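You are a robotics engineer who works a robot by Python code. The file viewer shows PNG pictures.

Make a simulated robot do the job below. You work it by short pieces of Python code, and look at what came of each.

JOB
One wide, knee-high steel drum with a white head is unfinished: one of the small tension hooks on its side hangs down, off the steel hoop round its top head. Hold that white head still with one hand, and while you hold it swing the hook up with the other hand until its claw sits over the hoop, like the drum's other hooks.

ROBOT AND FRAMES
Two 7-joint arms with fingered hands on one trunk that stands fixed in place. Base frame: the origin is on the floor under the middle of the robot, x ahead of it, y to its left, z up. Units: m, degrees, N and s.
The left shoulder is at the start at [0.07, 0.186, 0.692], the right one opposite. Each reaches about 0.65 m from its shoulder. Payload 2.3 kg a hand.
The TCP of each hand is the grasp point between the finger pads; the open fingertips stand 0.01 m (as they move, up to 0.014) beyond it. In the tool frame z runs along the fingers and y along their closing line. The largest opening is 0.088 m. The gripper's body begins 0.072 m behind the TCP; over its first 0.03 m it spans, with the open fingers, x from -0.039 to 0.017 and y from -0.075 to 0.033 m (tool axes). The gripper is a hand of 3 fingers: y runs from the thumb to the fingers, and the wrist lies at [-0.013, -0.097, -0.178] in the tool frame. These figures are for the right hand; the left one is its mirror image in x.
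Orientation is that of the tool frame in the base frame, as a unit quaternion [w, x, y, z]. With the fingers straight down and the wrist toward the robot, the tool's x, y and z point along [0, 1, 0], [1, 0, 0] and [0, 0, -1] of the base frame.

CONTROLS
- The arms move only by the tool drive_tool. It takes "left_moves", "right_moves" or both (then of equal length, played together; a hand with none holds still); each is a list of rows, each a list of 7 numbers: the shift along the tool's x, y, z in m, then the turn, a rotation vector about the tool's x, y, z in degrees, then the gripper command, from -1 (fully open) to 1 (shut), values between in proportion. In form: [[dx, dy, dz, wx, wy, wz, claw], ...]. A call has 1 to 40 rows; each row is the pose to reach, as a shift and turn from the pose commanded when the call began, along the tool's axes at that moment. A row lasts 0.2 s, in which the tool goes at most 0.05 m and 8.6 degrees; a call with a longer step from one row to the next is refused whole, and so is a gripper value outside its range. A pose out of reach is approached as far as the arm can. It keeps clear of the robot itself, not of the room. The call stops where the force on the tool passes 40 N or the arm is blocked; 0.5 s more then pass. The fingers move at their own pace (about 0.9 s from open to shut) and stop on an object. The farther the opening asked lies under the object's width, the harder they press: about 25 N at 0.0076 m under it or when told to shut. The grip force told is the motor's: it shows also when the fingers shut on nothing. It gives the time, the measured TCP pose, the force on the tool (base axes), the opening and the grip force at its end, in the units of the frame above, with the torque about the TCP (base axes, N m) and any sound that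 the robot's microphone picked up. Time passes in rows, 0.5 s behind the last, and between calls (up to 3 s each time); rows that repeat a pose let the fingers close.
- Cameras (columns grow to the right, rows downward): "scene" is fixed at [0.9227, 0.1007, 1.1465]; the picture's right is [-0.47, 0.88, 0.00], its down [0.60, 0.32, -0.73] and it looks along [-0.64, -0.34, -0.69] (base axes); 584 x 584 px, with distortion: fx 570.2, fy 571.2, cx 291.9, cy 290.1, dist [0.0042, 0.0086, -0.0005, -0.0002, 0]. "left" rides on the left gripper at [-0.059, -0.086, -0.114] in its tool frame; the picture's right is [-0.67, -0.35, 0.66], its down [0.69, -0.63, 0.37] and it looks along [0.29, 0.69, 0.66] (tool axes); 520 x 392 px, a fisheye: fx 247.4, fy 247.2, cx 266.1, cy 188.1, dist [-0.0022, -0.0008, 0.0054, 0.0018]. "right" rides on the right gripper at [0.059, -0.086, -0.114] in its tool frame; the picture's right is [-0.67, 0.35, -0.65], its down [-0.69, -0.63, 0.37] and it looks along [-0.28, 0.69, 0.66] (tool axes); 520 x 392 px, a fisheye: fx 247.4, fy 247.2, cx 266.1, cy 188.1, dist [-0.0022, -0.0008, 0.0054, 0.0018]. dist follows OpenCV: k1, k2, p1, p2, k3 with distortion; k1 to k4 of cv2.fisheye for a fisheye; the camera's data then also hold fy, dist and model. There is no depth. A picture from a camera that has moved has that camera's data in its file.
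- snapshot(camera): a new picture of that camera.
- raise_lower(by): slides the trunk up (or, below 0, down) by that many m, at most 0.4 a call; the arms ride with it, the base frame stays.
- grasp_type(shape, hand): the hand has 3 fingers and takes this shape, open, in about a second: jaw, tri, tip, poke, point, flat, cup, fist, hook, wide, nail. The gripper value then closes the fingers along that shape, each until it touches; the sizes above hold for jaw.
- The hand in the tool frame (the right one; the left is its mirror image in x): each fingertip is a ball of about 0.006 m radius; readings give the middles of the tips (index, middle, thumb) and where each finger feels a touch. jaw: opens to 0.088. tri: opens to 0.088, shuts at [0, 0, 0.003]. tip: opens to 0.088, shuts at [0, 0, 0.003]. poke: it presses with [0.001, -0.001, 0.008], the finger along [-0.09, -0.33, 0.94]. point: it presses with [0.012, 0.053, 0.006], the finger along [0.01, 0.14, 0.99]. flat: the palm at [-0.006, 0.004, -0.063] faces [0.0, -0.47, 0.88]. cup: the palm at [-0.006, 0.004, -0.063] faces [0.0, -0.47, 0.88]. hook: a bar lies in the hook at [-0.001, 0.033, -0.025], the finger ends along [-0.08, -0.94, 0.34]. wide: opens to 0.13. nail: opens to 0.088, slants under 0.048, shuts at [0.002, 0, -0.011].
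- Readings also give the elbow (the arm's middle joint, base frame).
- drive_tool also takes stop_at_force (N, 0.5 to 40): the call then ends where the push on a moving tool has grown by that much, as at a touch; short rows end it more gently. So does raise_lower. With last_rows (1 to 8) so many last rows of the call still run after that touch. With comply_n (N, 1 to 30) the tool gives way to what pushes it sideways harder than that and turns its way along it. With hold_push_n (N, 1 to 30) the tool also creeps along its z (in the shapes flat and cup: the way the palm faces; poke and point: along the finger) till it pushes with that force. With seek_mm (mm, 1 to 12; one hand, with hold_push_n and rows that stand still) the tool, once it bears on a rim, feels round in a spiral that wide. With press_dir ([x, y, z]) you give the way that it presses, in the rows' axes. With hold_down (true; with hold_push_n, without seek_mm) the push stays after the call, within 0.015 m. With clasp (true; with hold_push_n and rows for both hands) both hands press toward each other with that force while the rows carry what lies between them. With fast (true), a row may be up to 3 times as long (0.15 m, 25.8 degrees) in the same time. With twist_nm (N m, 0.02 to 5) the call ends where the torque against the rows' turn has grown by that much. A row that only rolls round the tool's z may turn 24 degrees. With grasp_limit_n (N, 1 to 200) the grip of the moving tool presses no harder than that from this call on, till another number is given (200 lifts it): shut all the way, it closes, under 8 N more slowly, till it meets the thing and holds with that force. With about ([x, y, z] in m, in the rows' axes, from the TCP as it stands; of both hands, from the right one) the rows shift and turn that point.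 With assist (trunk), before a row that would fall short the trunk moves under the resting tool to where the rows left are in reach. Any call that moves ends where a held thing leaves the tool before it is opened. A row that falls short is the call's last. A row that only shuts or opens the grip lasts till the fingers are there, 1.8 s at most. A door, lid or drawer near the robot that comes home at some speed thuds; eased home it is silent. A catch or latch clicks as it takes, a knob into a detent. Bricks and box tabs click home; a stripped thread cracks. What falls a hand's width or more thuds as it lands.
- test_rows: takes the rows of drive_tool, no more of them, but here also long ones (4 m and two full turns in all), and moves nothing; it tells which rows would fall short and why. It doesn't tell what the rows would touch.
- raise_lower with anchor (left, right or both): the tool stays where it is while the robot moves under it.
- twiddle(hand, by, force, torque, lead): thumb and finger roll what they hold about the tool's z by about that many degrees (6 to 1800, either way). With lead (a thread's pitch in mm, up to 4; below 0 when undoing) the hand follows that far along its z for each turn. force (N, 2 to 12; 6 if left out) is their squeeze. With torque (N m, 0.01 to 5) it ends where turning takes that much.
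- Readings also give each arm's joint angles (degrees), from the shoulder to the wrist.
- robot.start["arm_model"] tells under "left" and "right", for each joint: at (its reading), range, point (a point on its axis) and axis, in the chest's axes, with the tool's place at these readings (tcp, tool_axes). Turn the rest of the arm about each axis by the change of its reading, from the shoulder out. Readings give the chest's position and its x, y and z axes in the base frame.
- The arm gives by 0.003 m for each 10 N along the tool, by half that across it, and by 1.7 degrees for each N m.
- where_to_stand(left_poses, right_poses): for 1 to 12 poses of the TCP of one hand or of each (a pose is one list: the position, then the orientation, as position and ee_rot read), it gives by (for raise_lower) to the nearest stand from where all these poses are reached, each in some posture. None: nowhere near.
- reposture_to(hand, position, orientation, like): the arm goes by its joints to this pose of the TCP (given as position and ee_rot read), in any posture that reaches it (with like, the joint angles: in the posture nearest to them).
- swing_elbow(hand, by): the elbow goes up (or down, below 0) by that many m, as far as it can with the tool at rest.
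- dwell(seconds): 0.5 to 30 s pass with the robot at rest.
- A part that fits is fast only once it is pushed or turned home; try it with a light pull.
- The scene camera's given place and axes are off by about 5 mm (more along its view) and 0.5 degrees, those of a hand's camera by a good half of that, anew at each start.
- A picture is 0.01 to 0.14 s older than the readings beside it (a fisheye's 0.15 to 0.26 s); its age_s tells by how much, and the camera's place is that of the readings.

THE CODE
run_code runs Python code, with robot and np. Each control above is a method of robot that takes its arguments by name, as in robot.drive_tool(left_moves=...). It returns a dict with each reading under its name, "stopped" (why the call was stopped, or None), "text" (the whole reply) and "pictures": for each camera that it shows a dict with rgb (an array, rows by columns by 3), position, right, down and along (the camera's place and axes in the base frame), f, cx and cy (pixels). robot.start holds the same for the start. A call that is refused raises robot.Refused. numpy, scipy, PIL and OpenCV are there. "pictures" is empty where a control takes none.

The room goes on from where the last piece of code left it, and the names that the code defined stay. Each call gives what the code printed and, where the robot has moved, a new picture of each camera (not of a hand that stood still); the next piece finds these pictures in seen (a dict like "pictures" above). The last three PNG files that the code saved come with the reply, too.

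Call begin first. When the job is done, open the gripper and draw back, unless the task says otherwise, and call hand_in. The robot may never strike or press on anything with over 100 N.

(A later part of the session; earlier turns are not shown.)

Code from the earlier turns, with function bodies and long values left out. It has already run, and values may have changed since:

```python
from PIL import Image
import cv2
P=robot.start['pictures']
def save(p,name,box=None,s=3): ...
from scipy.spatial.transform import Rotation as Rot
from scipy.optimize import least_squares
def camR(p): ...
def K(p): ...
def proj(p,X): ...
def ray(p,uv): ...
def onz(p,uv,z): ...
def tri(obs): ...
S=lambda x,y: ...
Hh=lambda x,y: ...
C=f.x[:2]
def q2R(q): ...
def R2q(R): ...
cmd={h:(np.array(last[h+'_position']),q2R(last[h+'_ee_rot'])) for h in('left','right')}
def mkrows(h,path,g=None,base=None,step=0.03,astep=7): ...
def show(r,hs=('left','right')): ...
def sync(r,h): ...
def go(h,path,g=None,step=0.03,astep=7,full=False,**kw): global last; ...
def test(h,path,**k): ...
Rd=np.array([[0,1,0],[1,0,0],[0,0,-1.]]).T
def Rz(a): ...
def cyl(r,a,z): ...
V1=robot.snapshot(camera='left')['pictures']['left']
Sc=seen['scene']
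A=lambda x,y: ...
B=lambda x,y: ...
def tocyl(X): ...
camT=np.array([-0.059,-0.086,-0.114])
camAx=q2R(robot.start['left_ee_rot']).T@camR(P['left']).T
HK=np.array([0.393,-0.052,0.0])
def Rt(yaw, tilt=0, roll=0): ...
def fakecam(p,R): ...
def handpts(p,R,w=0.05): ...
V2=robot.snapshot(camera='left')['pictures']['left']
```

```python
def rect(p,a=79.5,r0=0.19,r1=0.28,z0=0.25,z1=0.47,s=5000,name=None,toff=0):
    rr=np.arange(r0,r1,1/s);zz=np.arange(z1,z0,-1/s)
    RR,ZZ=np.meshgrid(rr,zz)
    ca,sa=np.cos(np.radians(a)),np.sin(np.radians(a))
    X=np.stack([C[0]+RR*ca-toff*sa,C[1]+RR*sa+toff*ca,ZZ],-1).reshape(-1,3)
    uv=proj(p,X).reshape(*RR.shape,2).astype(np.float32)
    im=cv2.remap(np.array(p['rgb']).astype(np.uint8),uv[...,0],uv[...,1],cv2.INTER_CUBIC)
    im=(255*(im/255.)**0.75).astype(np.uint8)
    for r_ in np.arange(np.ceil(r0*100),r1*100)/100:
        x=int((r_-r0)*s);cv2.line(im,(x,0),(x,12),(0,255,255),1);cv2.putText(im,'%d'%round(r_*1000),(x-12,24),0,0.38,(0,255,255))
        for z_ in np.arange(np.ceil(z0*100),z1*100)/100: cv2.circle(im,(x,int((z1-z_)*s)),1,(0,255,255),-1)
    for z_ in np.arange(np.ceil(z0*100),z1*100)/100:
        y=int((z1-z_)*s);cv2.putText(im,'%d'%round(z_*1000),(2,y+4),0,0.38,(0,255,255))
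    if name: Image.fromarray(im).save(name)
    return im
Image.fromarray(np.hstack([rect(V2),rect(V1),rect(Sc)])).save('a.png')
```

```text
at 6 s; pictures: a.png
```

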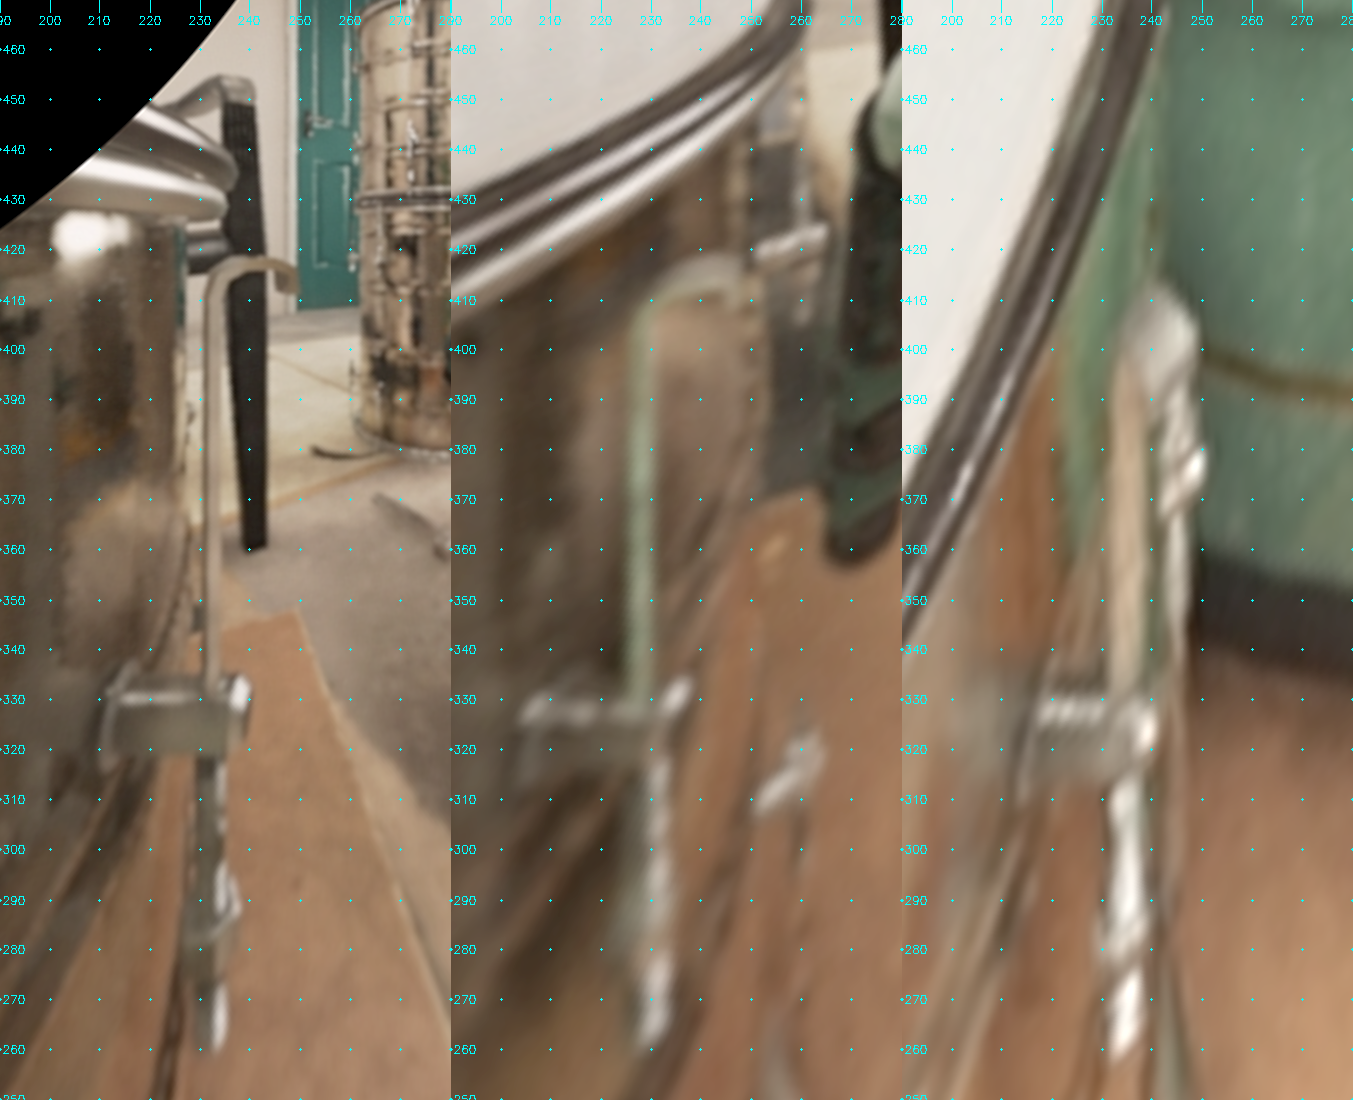

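```python
r=go('left',[([0.41,0.04,0.39],Rt(-20,20)),([0.39,0.02,0.50],Rt(-10.5,0))],step=0.025)
AX=np.array([0.393,-0.052])
def sweep(y0,y1,z,rad=0.009,claw0=79.5,n=12):
    out=[]
    for i in range(n+1):
        d=(y1-y0)*i/n
        out.append(([AX[0]+rad*np.cos(np.radians(claw0+d)),AX[1]+rad*np.sin(np.radians(claw0+d)),z],Rt(y0+d)))
    return out
for y1 in(-190.5,169.5):
    try: test('left',sweep(-10.5,y1,0.452),astep=8,step=0.05)
    except Exception as e: print(e)
    print(robot.where_to_stand(left_poses=[list(map(float,p))+R2q(R) for p,R in sweep(-10.5,y1,0.452,n=8)])['text'])
```

```text
t 8.0 stopped None
left [0.3901, 0.0212, 0.5001] [-0.001, 0.769, 0.64, 0.0] F [0.3, -0.5, 0.5] T [-0.02, 0.01, 0.0] w 0.0877 gf 0.0 J [85.8, 25.6, 91.1, 119.0, 49.7, 86.7, -96.4] el [0.2845, 0.2632, 0.6715]
left hand would fall short: row 19, 20, 21, 22, 23, 24, 25, 26 (row 19: the arm is stretched; short by 0.002 m and 7.0 degrees; no clear posture reaches the last pose from here; it does with the tool turned by [-5.0, -29.0, 0.0] degrees about the base axes; with assist the robot looks for a place from which the rows are in reach)
left fingertips at the last pose, as now bent (base frame): [[0.344, -0.046, 0.45], [0.34, -0.059, 0.449], [0.44, -0.069, 0.451]]
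by: None
left hand would fall short: row 13, 14, 15, 16, 17, 18, 19, 20, 21, 22, 23, 24, 25, 26 (row 13: joint 2, 6 at its end (1 is at the shoulder); short by 0.002 m and 7.0 degrees; no clear posture reaches the last pose from here; it does with the tool turned by [-5.0, -29.0, 0.0] degrees about the base axes; with assist the robot looks for a place from which the rows are in reach)
left fingertips at the last pose, as now bent (base frame): [[0.344, -0.046, 0.45], [0.34, -0.059, 0.449], [0.44, -0.069, 0.451]]
by: None
at 8 s; pictures: scene, left
```

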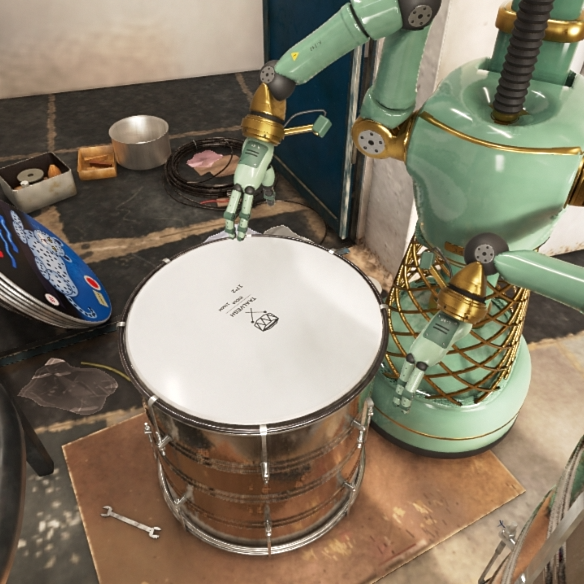

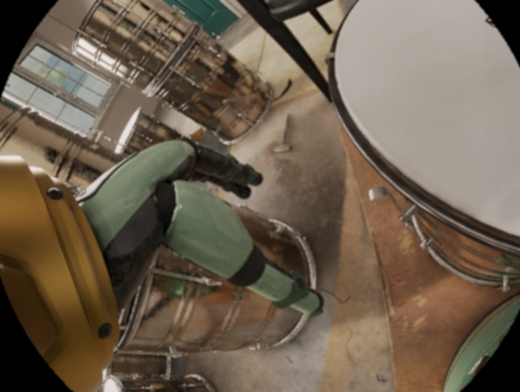

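```python
V3=robot.snapshot(camera='left')['pictures']['left']
r=robot.grasp_type(shape='tip',hand='left');print(r['text'])
r=go('left',[cmd['left']]*5,g=0.5,full=True)
V4=robot.snapshot(camera='left')['pictures']['left']
def tips(r,h='left'):
    return np.array(r[h+'_position'])+np.array(r[h+'_fingertips'])@q2R(r[h+'_ee_rot']).T
print(proj(V4,tips(r)))
save(V4,'a.png',(180,120,440,340),4)
save(robot.snapshot(camera='scene')['pictures']['scene'],'b.png',(340,290,480,450),6)
```

```text
t: 8.9
left_position: [0.3904, 0.0212, 0.4997]
left_ee_rot: [0.0, 0.769, 0.64, 0.001]
left_force: [0.3, -1.0, -0.2]
left_wrist_torque: [0.01, 0.04, 0.01]
left_width: 0.086
left_gripper_force: 0.1
left_shape: tip
left_fingertips: [[0.0004, 0.0474, 0.002], [0.0067, -0.0032, -0.0359], [0.0002, -0.05, 0.0021]]
left_joint angles: [85.8, 25.6, 91.0, 119.0, 49.5, 86.6, -96.4]
left_elbow: [0.2845, 0.2632, 0.6715]
right_position: [0.3066, -0.2938, 0.621]
right_ee_rot: [-0.002, 0.708, 0.707, 0.0]
right_force: [0.8, -0.3, -0.2]
right_wrist_torque: [0.01, 0.02, -0.02]
right_width: 0.0875
right_gripper_force: 0.0
right_shape: jaw
right_fingertips: [[0.0048, 0.0498, 0.0018], [-0.0089, 0.0504, 0.003], [-0.0006, -0.0499, 0.0009]]
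right_joint angles: [169.3, -14.9, -52.0, 134.6, -109.2, 46.9, 82.3]
right_elbow: [0.1254, -0.1451, 0.9079]
trunk travel left (down, up): [-0.25, 0.59]
chest position: [0.0004, -0.0021, 0.6903]
chest axes: [[1.0, 0.0, -0.0015], [0.0, 1.0, 0.0006], [0.0015, -0.0006, 1.0]]
t: 11.2
left_position: [0.3904, 0.0212, 0.4997]
left_ee_rot: [0.0, 0.769, 0.64, 0.001]
left_force: [0.4, -0.5, 0.1]
left_mean force: [0.0, 0.09, 0.16]
left_wrist_torque: [-0.02, 0.01, -0.01]
left_width: 0.0233
left_gripper_force: 0.1
left_shape: tip
left_fingertips: [[0.0002, 0.0168, 0.0027], [0.0072, -0.0029, -0.0396], [0.0001, -0.018, 0.0015]]
left_joint angles: [85.8, 25.6, 91.0, 119.0, 49.5, 86.6, -96.4]
left_elbow: [0.2845, 0.2632, 0.6715]
right_position: [0.3066, -0.2939, 0.621]
right_ee_rot: [-0.002, 0.708, 0.707, 0.0]
right_force: [0.1, -0.1, 0.8]
right_mean force: [0.04, -0.24, 0.2]
right_wrist_torque: [-0.01, -0.02, 0.03]
right_width: 0.0875
right_gripper_force: 0.0
right_shape: jaw
right_fingertips: [[0.0048, 0.0498, 0.0018], [-0.0089, 0.0504, 0.003], [-0.0006, -0.0499, 0.0009]]
right_joint angles: [169.3, -14.9, -52.0, 134.6, -109.2, 46.9, 82.3]
right_elbow: [0.1254, -0.1451, 0.9079]
left joints allow a turn about the tool's z of: [50.0, -130.0]
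trunk travel left (down, up): [-0.25, 0.59]
chest position: [0.0004, -0.0021, 0.6903]
chest axes: [[1.0, 0.0, -0.0015], [0.0, 1.0, 0.0006], [0.0015, -0.0006, 1.0]]
[[268.2558 214.6713]
 [220.4189 225.6474]
 [287.9068 254.8409]]
at 11 s; pictures: scene, left, a.png, b.png
```

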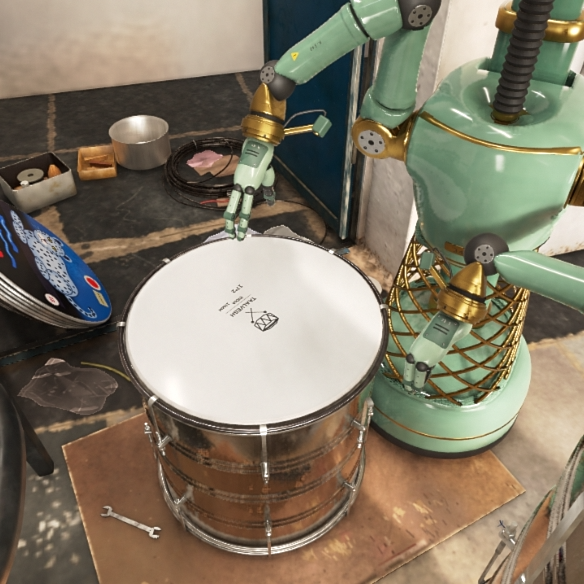

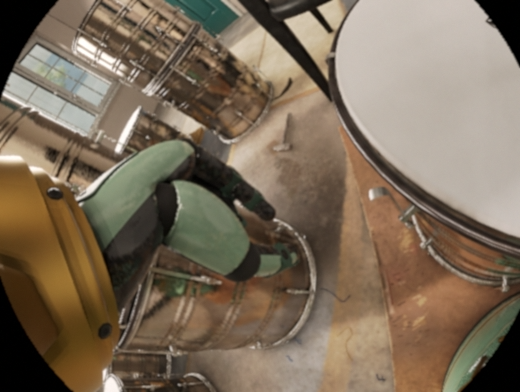

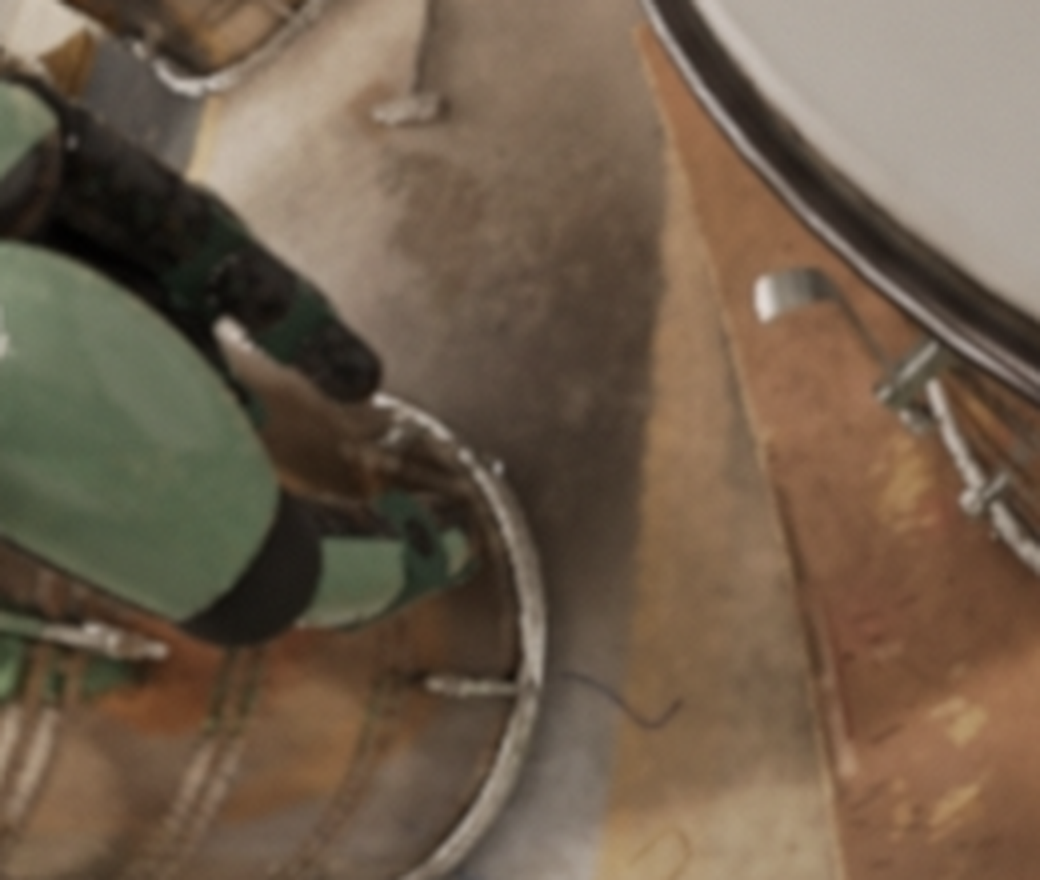

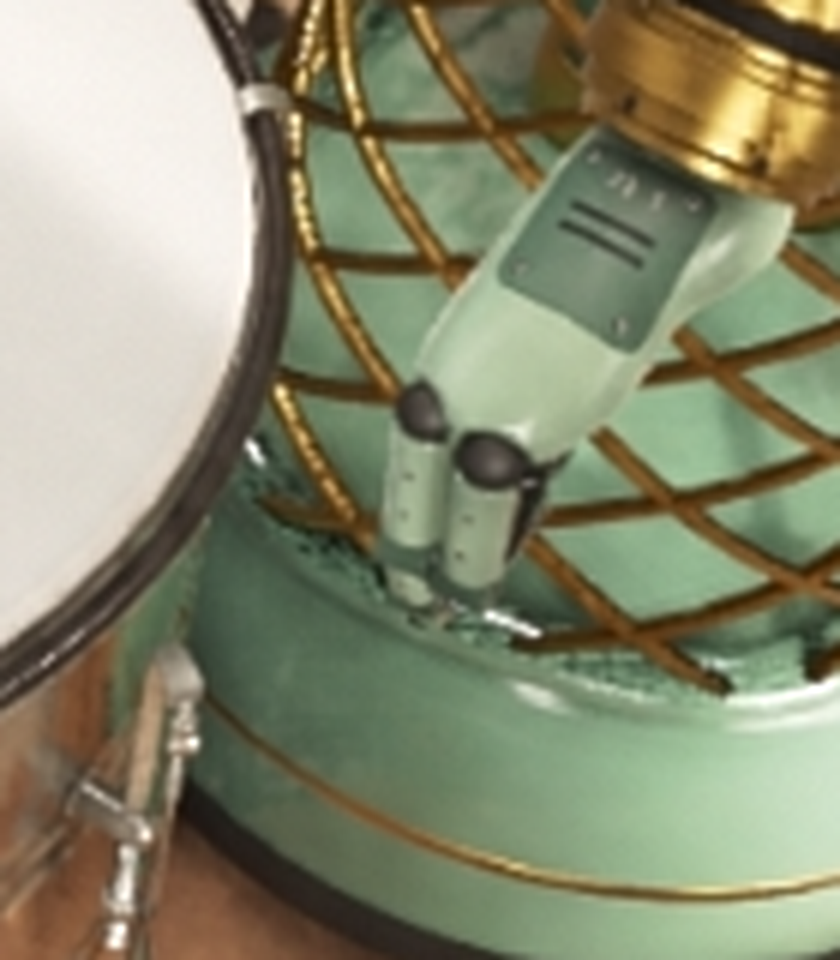

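```python
def snap(c='left'):
    return robot.snapshot(camera=c)['pictures'][c]
views=[]
for p,R in [([0.40,-0.02,0.465],Rt(10)),([0.42,-0.03,0.465],Rt(-40)),([0.40,-0.05,0.47],Rt(-85)),([0.37,-0.06,0.47],Rt(-125))]:
    r=go('left',[(p,R),(p,R)],step=0.02)
    robot.dwell(seconds=0.5)
    views.append(snap())
def crop(p,X,half=40,s=7,gamma=0.8):
    u,v=proj(p,X)[0];u0,v0=int(round(u))-half,int(round(v))-half
    im=Image.fromarray((255*(np.array(p['rgb'])/255.)**gamma).astype(np.uint8)).crop((u0,v0,u0+2*half,v0+2*half)).resize((2*half*s,2*half*s),Image.BICUBIC)
    return np.array(im),(u0,v0)
CL=np.array([0.395,-0.043,0.415])
cs=[crop(v,CL) for v in views];print([c[1] for c in cs])
Image.fromarray(np.vstack([np.hstack([cs[0][0],cs[1][0]]),np.hstack([cs[2][0],cs[3][0]])])).save('a.png')
Image.fromarray(np.vstack([np.hstack([views[0]['rgb'],views[1]['rgb']]),np.hstack([views[2]['rgb'],views[3]['rgb']])]).astype(np.uint8)).save('b.png')
```

```text
t 12.3 stopped None
left [0.4021, -0.0187, 0.4654] [0.0, 0.644, 0.765, 0.001] F [0.0, -0.1, -0.3] T [0.02, 0.01, -0.02] w 0.0233 gf 0.0 J [81.5, 6.6, 86.9, 100.9, 44.8, 96.8, -77.0] el [0.2944, 0.1876, 0.6561]
t 14.9 stopped None
left [0.4192, -0.0287, 0.4663] [-0.001, 0.907, 0.422, 0.001] F [-1.2, -0.3, 0.1] T [0.03, 0.02, 0.01] w 0.0233 gf 0.0 J [84.3, 20.6, 85.2, 99.3, 56.4, 56.9, -131.5] el [0.2888, 0.2464, 0.6646]
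t 18.6 stopped None
left [0.3995, -0.0492, 0.4714] [-0.003, 0.999, 0.042, 0.001] F [0.5, 0.7, -0.1] T [0.0, -0.01, -0.02] w 0.0233 gf 0.0 J [120.3, -7.0, 27.1, 82.3, 30.6, -28.1, -93.6] el [0.2744, 0.1466, 0.7915]
t 20.9 stopped None
left [0.3695, -0.0598, 0.4699] [0.0, 0.954, -0.301, 0.0] F [-0.4, -0.3, -0.5] T [-0.01, -0.05, 0.02] w 0.0233 gf 0.1 J [110.0, -13.0, 29.6, 59.0, 14.7, -60.7, -109.0] el [0.2843, 0.1232, 0.7504]
[(304, 200), (310, 194), (285, 215), (283, 248)]
at 21 s; pictures: scene, left, a.png, b.png
```

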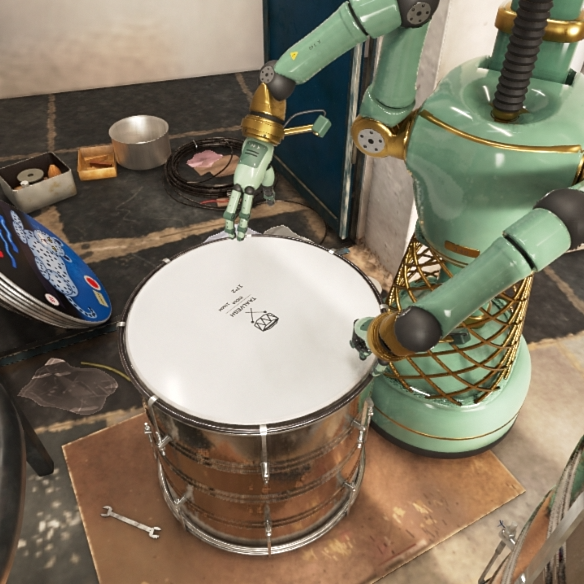

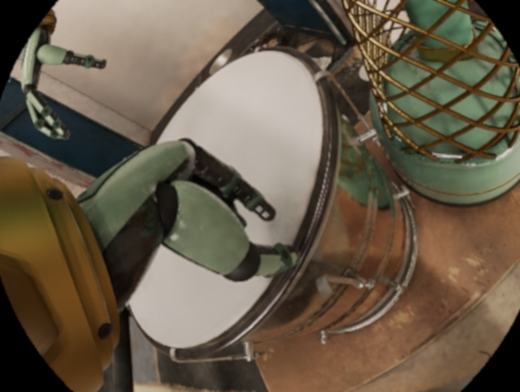

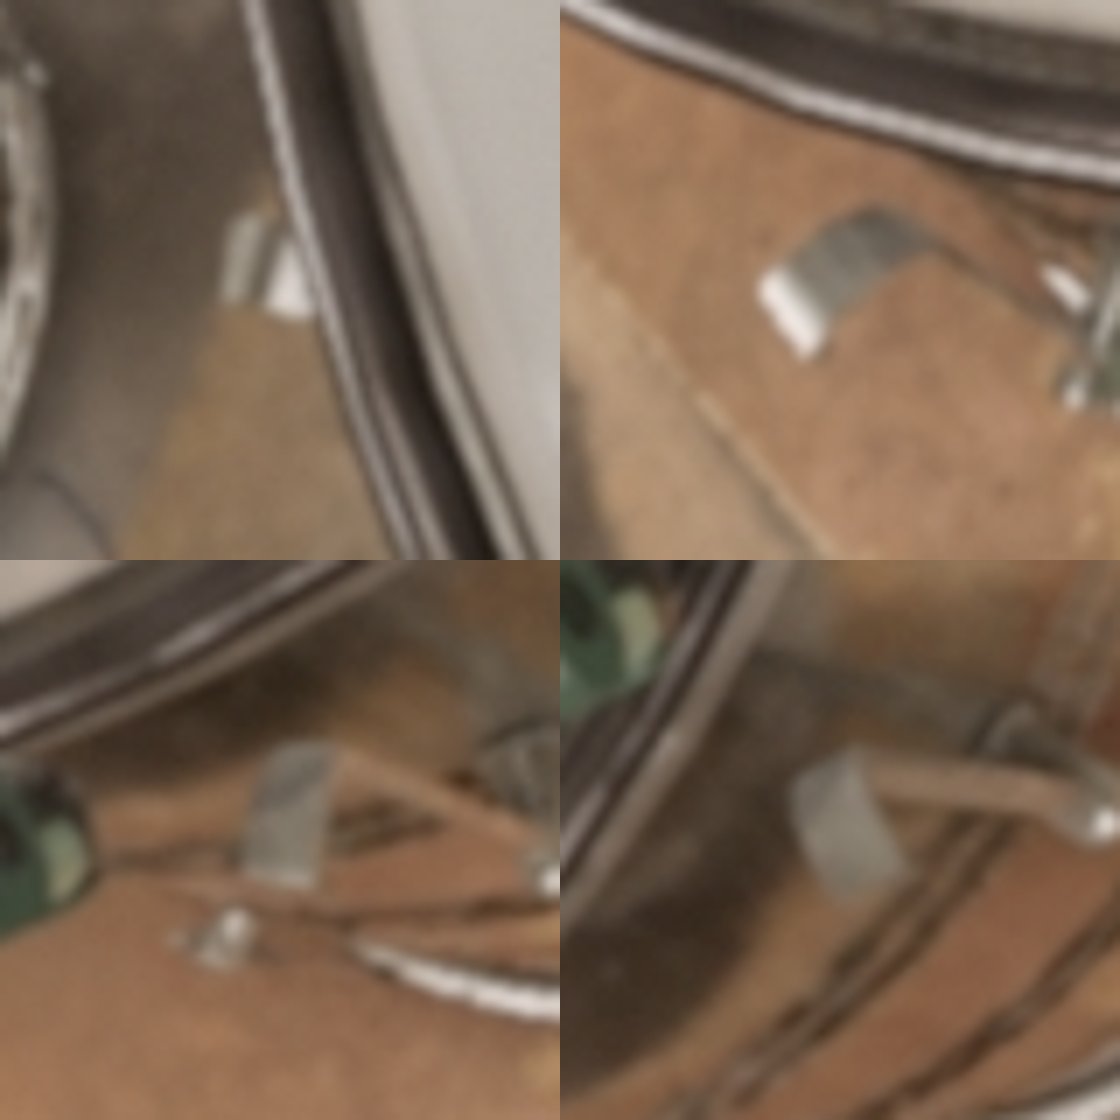

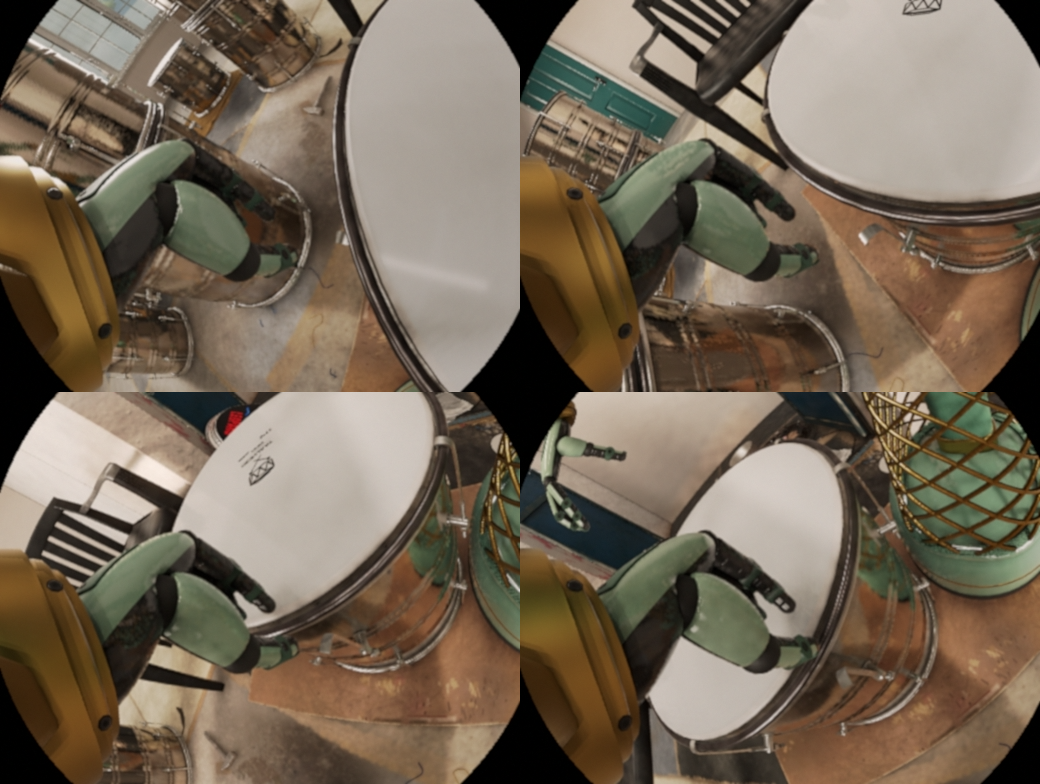

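```python
def cp(i,x,y): return (cs[i][1][0]+(x+.5)/7-.5,cs[i][1][1]+(y+.5)/7-.5)
def cz(x,y,o,s): return (o[0]+(x+.5)/s-.5,o[1]+(y+.5)/s-.5)
obs={'far':[(views[0],cp(0,235,218)),(views[1],cp(1,197,290)),(views[2],cp(2,243,320)),(views[3],cp(3,285,348)),(V4,cz(757,280,(180,120),4)),(V2,cz(283,322,(200,0),3.5))],
     'near':[(views[0],cp(0,222,300)),(views[1],cp(1,248,360)),(views[2],cp(2,316,332)),(views[3],cp(3,355,312)),(V4,cz(762,323,(180,120),4)),(V2,cz(262,348,(200,0),3.5))]}
def corr(p,x):
    c=dict(p);R=camR(p).T; R2=R@Rot.from_rotvec(x[3:6]).as_matrix()
    c.update(position=p['position']+R@x[:3],right=R2[:,0],down=R2[:,1],along=R2[:,2]);return c
for k,o in obs.items():
    X,e=tri(o);print(k,X,tocyl(X),e)
# automatic feature tracks between views
allv=[P['left'],V1,V2,V3]+views
sift=cv2.SIFT_create(contrastThreshold=0.02)
mask=np.zeros((392,520),np.uint8);cv2.circle(mask,(266,188),255,255,-1)
cv2.fillPoly(mask,[np.array([[0,150],[80,165],[190,130],[285,190],[335,320],[240,290],[130,300],[120,392],[0,392]])],0)
def feats(p):
    g=cv2.cvtColor(np.array(p['rgb']).astype(np.uint8),cv2.COLOR_RGB2GRAY);return sift.detectAndCompute(g,mask)
F=[feats(v) for v in allv];pairs=[]
for i in range(len(allv)):
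    for j in range(i):
        for m,n in cv2.BFMatcher().knnMatch(F[i][1],F[j][1],k=2):
            if m.distance<0.7*n.distance:
                a=np.array(F[i][0][m.queryIdx].pt)-0.25;b=np.array(F[j][0][m.trainIdx].pt)-0.25
                X,e=tri([(allv[i],a),(allv[j],b)])
                if np.abs(e).max()<3 and (X-allv[i]['position'])@allv[i]['along']>0.05: pairs.append((i,j,a,b))
print(len(pairs))
def crays(p,uv): return camR(p)@ray(p,uv)
PR=[(i,j,crays(allv[i],a),crays(allv[j],b)) for i,j,a,b in pairs]
def res(x):
    out=[]
    for n,(k,o) in enumerate(obs.items()):
        for p,uv in o: out+=list((proj(corr(p,x),x[6+3*n:9+3*n])[0]-uv)/0.8)
    cv=[corr(v,x) for v in allv];Rs=[camR(c).T for c in cv]
    for i,j,a,b in PR:
        da,db=Rs[i]@a,Rs[j]@b;t=cv[i]['position']-cv[j]['position'];t=t/np.linalg.norm(t)
        out.append(np.dot(np.cross(t,da),db)/np.sqrt(np.sum(np.cross(t,da)**2)+np.sum(np.cross(t,db)**2))*247/0.8)
    out+=list(x[:3]/0.002)+list(x[3:6]/0.004)
    return np.array(out)
f=least_squares(res,np.r_[np.zeros(6),CL,CL],loss='soft_l1',x_scale=0.001);XC=f.x[:6]
print(XC[:3]*1000,np.degrees(XC[3:]),f.x[6:9],f.x[9:12],tocyl(f.x[6:9]),tocyl(f.x[9:12]),np.linalg.norm(f.x[6:9]-f.x[9:12]));print(f.fun[:24].round(1),np.median(np.abs(f.fun[24:])))
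print(proj(corr(V4,XC),np.array([0.3904,0.0212,0.4997])+np.array([[0.0002,0.0168,0.0027],[0.0001,-0.018,0.0015]])@Rt(-10.5).T), cz(347,368,(180,120),4))
```

```text
far [ 0.4038 -0.0419  0.4131] [ 0.2448 77.4975  0.4131] [array([2.4, 0.6]), array([ 2.6, -0.3]), array([-1.3,  1.8]), array([-2.2,  2. ]), array([0.6, 1.7]), array([-4. , -0.4])]
near [ 0.3966 -0.0354  0.413 ] [ 0.2497 79.4394  0.413 ] [array([0.9, 1.2]), array([ 1.8, -0.4]), array([-1.1,  2.1]), array([-1.6,  1.4]), array([0.8, 0.7]), array([-1.7, -0.9])]
848
[2.1689 1.9872 0.7625] [-0.182  -0.2195  0.0089] [ 0.4037 -0.0407  0.4099] [ 0.3967 -0.0345  0.4094] [ 0.2459 77.5878  0.4099] [ 0.2507 79.449   0.4094] 0.009371992526557684
[ 2.1 -0.7  3.5 -1.2 -0.1  0.9 -0.5 -0.1  0.4  1.3 -5.2  0.6  0.6 -0.5
  2.3 -1.6 -0.1  1.3  0.  -0.4  0.5 -0.1 -1.5  0.6] 0.5265804802884451
[[266.0401 211.0854]
 [285.2859 251.234 ]] (266.375, 211.625)
at 21 s; pictures: none, as the robot has not moved
```

```python
def hookmodel(ax,ang,ztop,w=0.0095):
    prof=np.array([[0,-0.083],[0,-0.04],[0.0005,-0.008],[0.002,-0.0035],[0.005,-0.001],[0.009,0],[0.013,-0.001],[0.016,-0.003],[0.0175,-0.006]])
    ww=np.array([0.006,0.007,0.009,w,w,w,w,w,w])
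    d=np.array([np.cos(np.radians(ang)),np.sin(np.radians(ang)),0]);t=np.array([-d[1],d[0],0])
    c=np.array([ax[0],ax[1],ztop])+prof[:,:1]*d+prof[:,1:]*np.array([0,0,1])
    return np.vstack([c+t*ww[:,None]/2,(c-t*ww[:,None]/2)[::-1]])
def overlay(p,polys,X,half=30,s=7,xc=None):
    p=corr(p,XC if xc is None else xc);im,o=crop(p,X,half,s);im=im.copy()
    for pl in polys:
        uv=(proj(p,pl)-o+.5)*s-.5
        cv2.polylines(im,[np.round(uv).astype(np.int32)],False,(0,255,255),1)
    return im
def grid(ims,n=3):
    while len(ims)%n: ims.append(np.zeros_like(ims[0]))
    return np.vstack([np.hstack(ims[i:i+n]) for i in range(0,len(ims),n)])
# rod axis from lug tip & rod end
for n,o in [('rodend',[(V1,A(915,722)),(V2,cz(838,848,(200,0),3.5))]),('rod in lug',[(V1,A(690,540)),(V2,cz(697,632,(200,0),3.5))])]:
    X,e=tri([(corr(p,XC),uv) for p,uv in o]);print(n,X,tocyl(X),e)
vs=[V1,V2,V4]+views[1:]
hm=hookmodel([0.392,-0.052],60,0.4145)
Image.fromarray(grid([overlay(v,[hm],[0.395,-0.046,0.407]) for v in vs])).save('a.png')
```

```text
rodend [ 0.3898 -0.0486  0.2663] [ 0.2355 80.4699  0.2663] [array([0.5, 0.1]), array([-0.5, -0.7])]
rod in lug [ 0.388  -0.0488  0.3327] [ 0.2351 80.9101  0.3327] [array([-1.3, -1. ]), array([1.3, 3.1])]
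at 21 s; pictures: a.png
```

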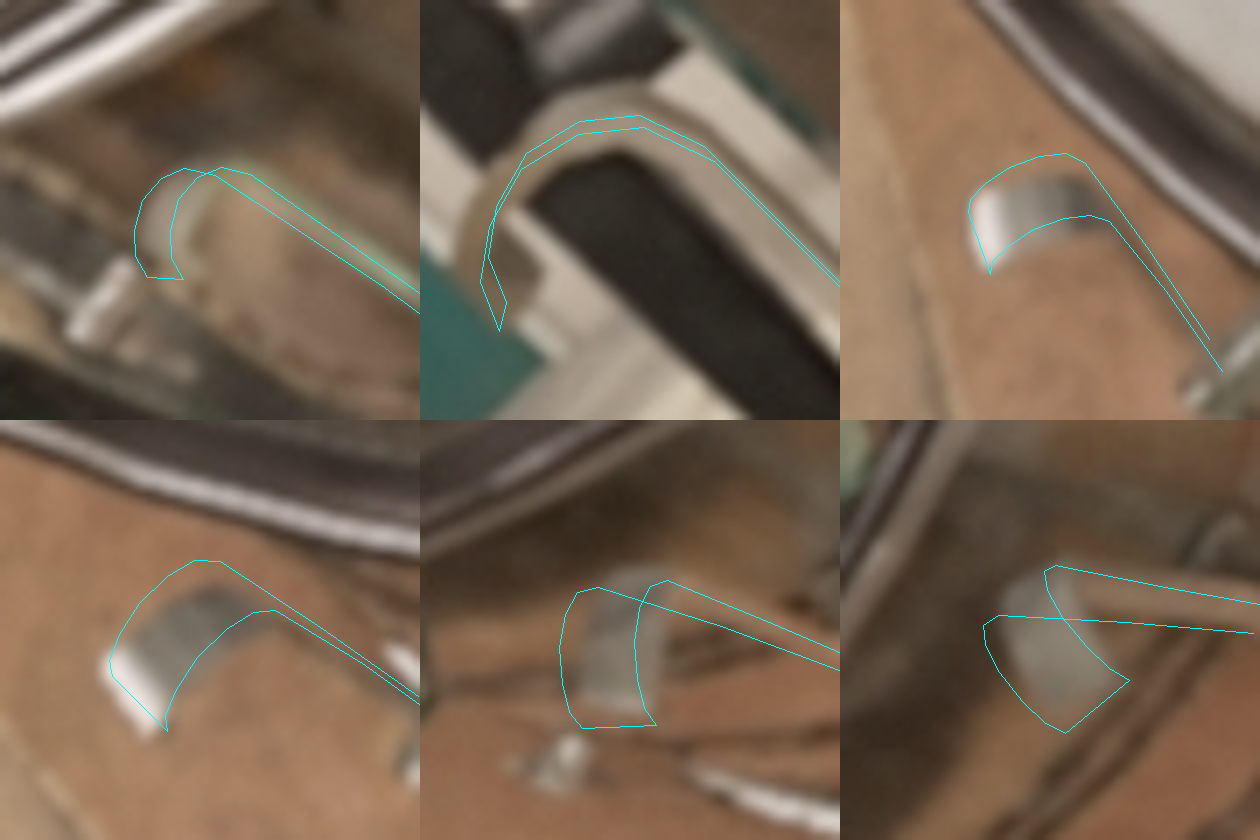

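```python
def hookmodel(ax,ang,ztop,w=0.0095):
    prof=np.array([[0,-0.083],[0,-0.04],[-0.0005,-0.008],[0.0015,-0.003],[0.005,-0.0007],[0.009,0],[0.013,-0.0007],[0.016,-0.002],[0.0185,-0.005]])
    ww=np.array([0.006,0.007,0.008,0.0085,0.009,w,w,w,w])
    d=np.array([np.cos(np.radians(ang)),np.sin(np.radians(ang)),0]);t=np.array([-d[1],d[0],0])
    c=np.array([ax[0],ax[1],ztop])+prof[:,:1]*d+prof[:,1:]*np.array([0,0,1])
    return np.vstack([c+t*ww[:,None]/2,(c-t*ww[:,None]/2)[::-1]])
hm=hookmodel([0.3893,-0.0505],50,0.4152)
Image.fromarray(grid([overlay(v,[hm],[0.395,-0.046,0.407]) for v in vs])).save('a.png')
def ring(r,z,a0=0,a1=360,c=None):
    c=C if c is None else c
    a=np.radians(np.linspace(a0,a1,200));return np.stack([c[0]+r*np.cos(a),c[1]+r*np.sin(a),np.full(200,z)],1)
Image.fromarray(grid([overlay(v,[ring(.215,.443,50,110),ring(.231,.434,50,110)],cyl(.228,80,.435),half=50,s=4) for v in [V1,V2,V4,views[0],views[1],views[2]]])).save('b.png')
```

```text
at 21 s; pictures: a.png, b.png
```

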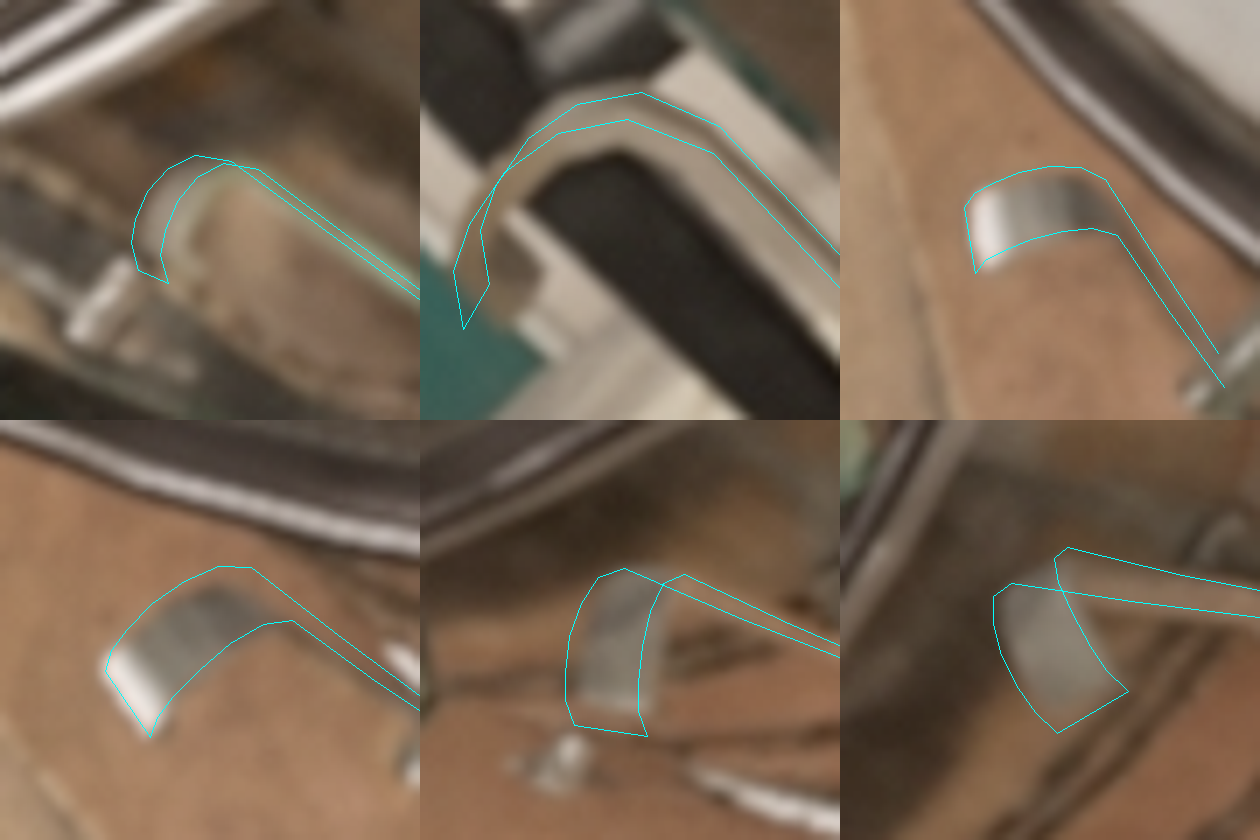

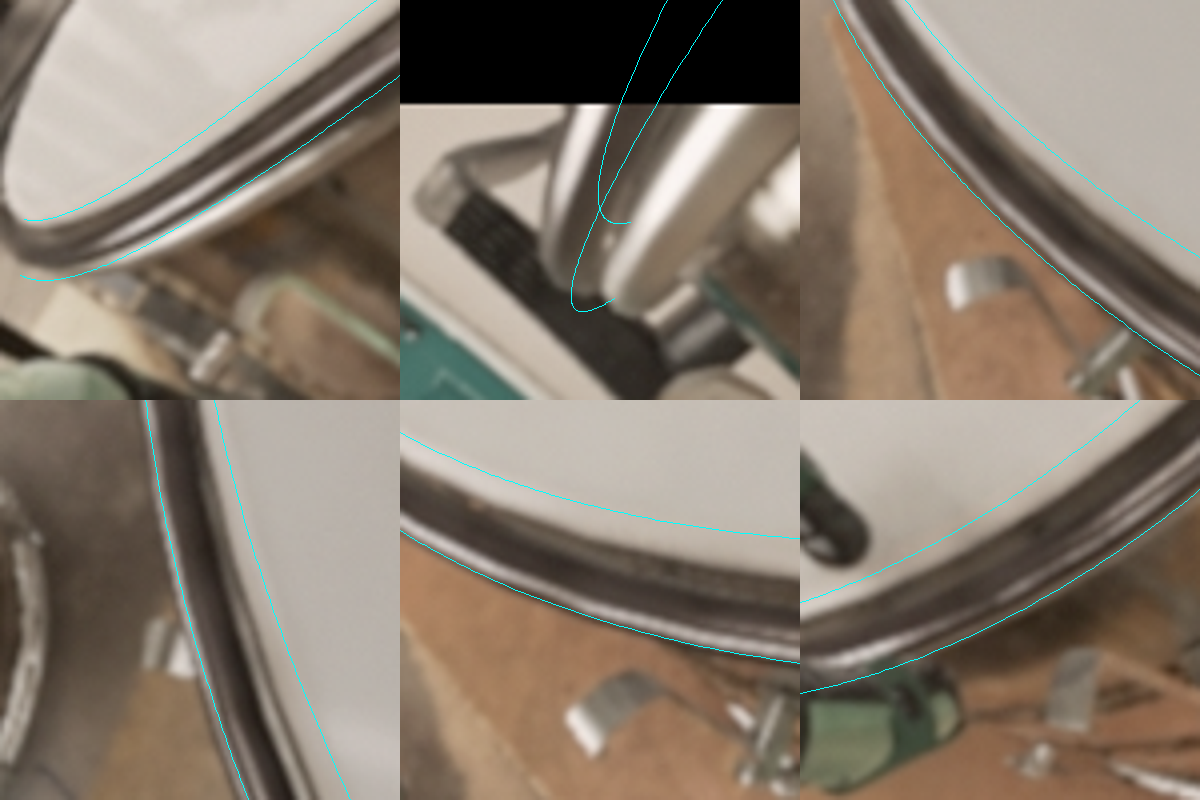

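```python
AX=np.array([0.390,-0.0495])
r=go('left',[([0.39,-0.04,0.49],Rt(-70)),([0.395,-0.02,0.49],Rt(-10))],step=0.02)
sync(r,'right')
test('right',[([0.35,-0.225,0.52],Rt(55)),([0.35,-0.225,0.45],Rt(55))])
r=go('right',[([0.35,-0.225,0.52],Rt(55)),([0.35,-0.225,0.467],Rt(55))],step=0.02)
r=go('right',[([0.35,-0.225,0.440],Rt(55))],step=0.0008,stop_at_force=3,full=True)
```

```text
t 25.1 stopped None
left [0.3935, -0.0184, 0.4904] [-0.003, 0.765, 0.644, 0.001] F [-0.8, 0.3, 0.3] T [0.02, -0.02, -0.03] w 0.0233 gf 0.0 J [136.0, -12.9, 37.4, 109.8, 71.7, 31.1, -58.4] el [0.236, 0.1198, 0.8373]
every row is in reach
right fingertips at the last pose, as now bent (base frame): [[0.374, -0.182, 0.448], [0.386, -0.189, 0.447], [0.322, -0.266, 0.449]]
t 27.8 stopped None
right [0.3525, -0.2253, 0.4665] [0.001, 0.304, 0.953, -0.001] F [0.0, 0.5, -0.5] T [-0.03, 0.04, -0.01] w 0.0875 gf 0.1 J [133.4, 7.7, -28.3, 116.9, -96.4, 51.8, 26.1] el [0.2476, -0.2313, 0.831]
t: 31.6
left_position: [0.3938, -0.0184, 0.4903]
left_ee_rot: [-0.003, 0.766, 0.643, 0.0]
left_force: [-0.7, 0.8, 0.5]
left_wrist_torque: [0.06, 0.0, 0.01]
left_width: 0.0233
left_gripper_force: 0.0
left_shape: tip
left_fingertips: [[0.0002, 0.0168, 0.0027], [0.0072, -0.0029, -0.0396], [0.0001, -0.018, 0.0015]]
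left_joint angles: [135.9, -12.9, 37.4, 109.9, 71.2, 31.1, -58.1]
left_elbow: [0.2341, 0.1221, 0.8373]
right_position: [0.3527, -0.2255, 0.4554]
right_ee_rot: [0.001, 0.3, 0.954, 0.0]
right_force: [-0.5, 0.1, 1.1]
right_wrist_torque: [0.03, -0.04, 0.0]
right_width: 0.0875
right_gripper_force: 0.0
right_shape: jaw
right_fingertips: [[0.0048, 0.0498, 0.0018], [-0.0089, 0.0504, 0.003], [-0.0006, -0.0499, 0.0009]]
right_touch: [-, [-0.0075, 0.053, 0.0102], -]
right_joint angles: [131.1, 8.8, -27.3, 116.0, -95.1, 51.3, 23.8]
right_elbow: [0.2528, -0.2318, 0.8241]
right joints allow a turn about the tool's z of: [80.0, -150.0]
trunk travel left (down, up): [-0.251, 0.589]
chest position: [0.002, -0.0015, 0.6931]
chest axes: [[1.0, 0.0, -0.0021], [0.0, 1.0, 0.0018], [0.0021, -0.0018, 1.0]]
stopped in row 17 (right hand): the force on the tool changed by as much as was asked; the commanded pose now lies on the row's line, as far along as the tool got
at 32 s; pictures: scene, right, left
```

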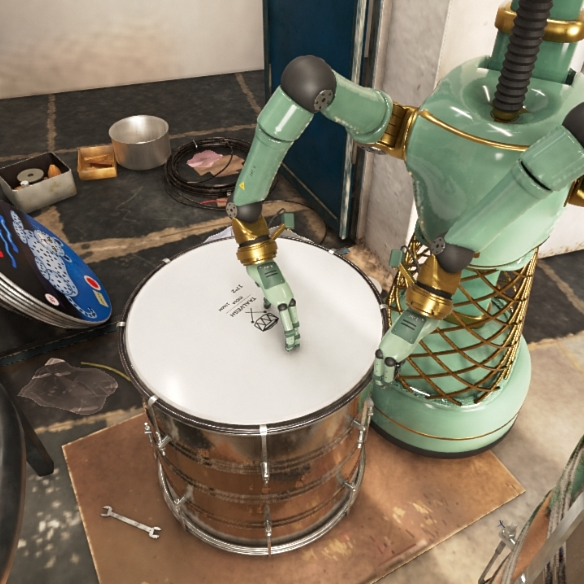

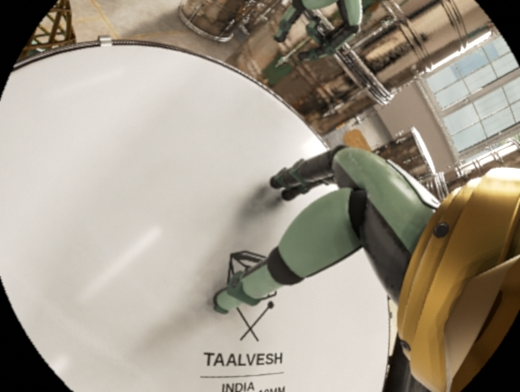

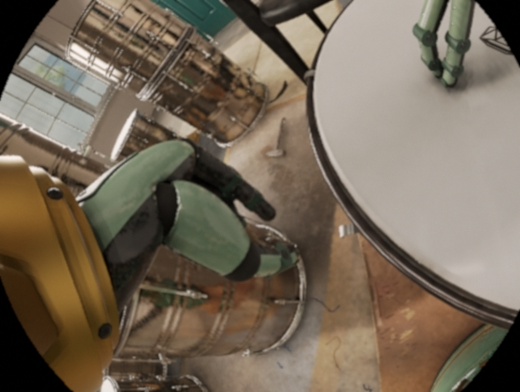

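```python
r=robot.drive_tool(right_moves=[[0,0,0,0,0,0,-1]]*10,hold_push_n=8,hold_down=True);print(r['text']);sync(r,'right')
r=robot.dwell(seconds=1);print(r['right_force'],r.get('right_mean force'),r.get('right_touch'),r['right_position'])
```

```text
t: 34.1
left_position: [0.3913, -0.0194, 0.4927]
left_ee_rot: [0.0, 0.766, 0.643, 0.001]
left_force: [0.3, 0.1, 0.1]
left_mean force: [0.09, 0.22, 0.01]
left_wrist_torque: [-0.03, 0.04, -0.01]
left_width: 0.0233
left_gripper_force: 0.0
left_shape: tip
left_fingertips: [[0.0002, 0.0168, 0.0027], [0.0072, -0.0029, -0.0396], [0.0001, -0.018, 0.0015]]
left_joint angles: [132.6, -13.4, 35.3, 106.2, 72.1, 29.4, -60.6]
left_elbow: [0.2416, 0.1232, 0.8271]
right_position: [0.3497, -0.2239, 0.4561]
right_ee_rot: [0.007, 0.302, 0.953, 0.005]
right_force: [0.9, -1.5, 8.6]
right_mean force: [0.69, -1.03, 5.08]
right_still pressing with: 8
right_wrist_torque: [0.33, -0.32, -0.1]
right_width: 0.0878
right_gripper_force: 0.1
right_shape: jaw
right_fingertips: [[0.0048, 0.0498, 0.0018], [-0.0103, 0.0503, 0.0035], [-0.0006, -0.0499, 0.0009]]
right_touch: [-, [-0.0076, 0.0532, 0.0086], -]
right_joint angles: [126.8, 9.6, -25.6, 111.6, -94.4, 51.1, 25.2]
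right_elbow: [0.2629, -0.2349, 0.8085]
right joints allow a turn about the tool's z of: [90.0, -150.0]
trunk travel left (down, up): [-0.251, 0.589]
chest position: [-0.0163, -0.0007, 0.6967]
chest axes: [[0.9997, 0.0, 0.0237], [0.0001, 1.0, -0.0005], [-0.0237, 0.0005, 0.9997]]
[2.1, -2.0, 8.6] [0.71, -1.4, 9.95] [None, [-0.0069, 0.0523, 0.0105], None] [0.3511, -0.2234, 0.455]
at 35 s; pictures: scene
```

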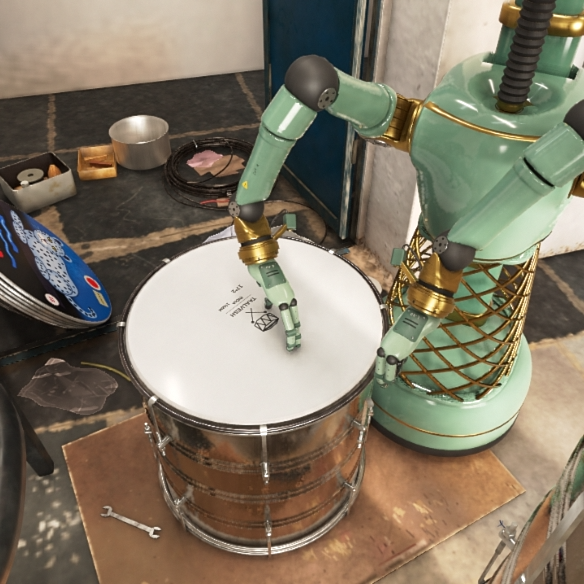

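```python
for i in range(6):
    r=robot.dwell(seconds=1);print(r['t'],r.get('right_mean force'),r.get('right_touch'),r['right_position'],r['left_position'],r['chest position'],r['chest axes'][2])
```

```text
36.1 [0.86, -0.91, 7.96] [None, [-0.0078, 0.0518, 0.0104], None] [0.3508, -0.2233, 0.4549] [0.3919, -0.0178, 0.4924] [-0.0165, -0.0009, 0.6967] [-0.0241, 0.0002, 0.9997]
37.1 [-1.06, -0.51, 8.81] [None, [-0.0074, 0.052, 0.0088], [-0.0005, -0.0501, 0.0061]] [0.3509, -0.2235, 0.4554] [0.3922, -0.0175, 0.4921] [-0.0162, -0.0009, 0.6966] [-0.0236, 0.0002, 0.9997]
38.1 [-1.03, -0.56, 7.83] [None, [-0.0063, 0.0526, 0.0089], None] [0.3497, -0.2238, 0.4553] [0.3921, -0.0177, 0.4922] [-0.0164, -0.0009, 0.6966] [-0.0238, 0.0002, 0.9997]
39.1 [-0.68, -0.32, 8.86] [None, [-0.0073, 0.0532, 0.0094], None] [0.3498, -0.2238, 0.4553] [0.3921, -0.0177, 0.4923] [-0.0163, -0.0009, 0.6966] [-0.0238, 0.0002, 0.9997]
40.1 [-0.85, -0.75, 8.55] [None, [-0.0072, 0.0535, 0.009], None] [0.3498, -0.2238, 0.4553] [0.3921, -0.0177, 0.4923] [-0.0163, -0.0009, 0.6966] [-0.0238, 0.0002, 0.9997]
41.1 [-0.69, -0.57, 8.8] [None, [-0.0071, 0.0531, 0.009], None] [0.3498, -0.2238, 0.4553] [0.3921, -0.0177, 0.4923] [-0.0163, -0.0009, 0.6966] [-0.0238, 0.0002, 0.9997]
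at 41 s; pictures: scene
```

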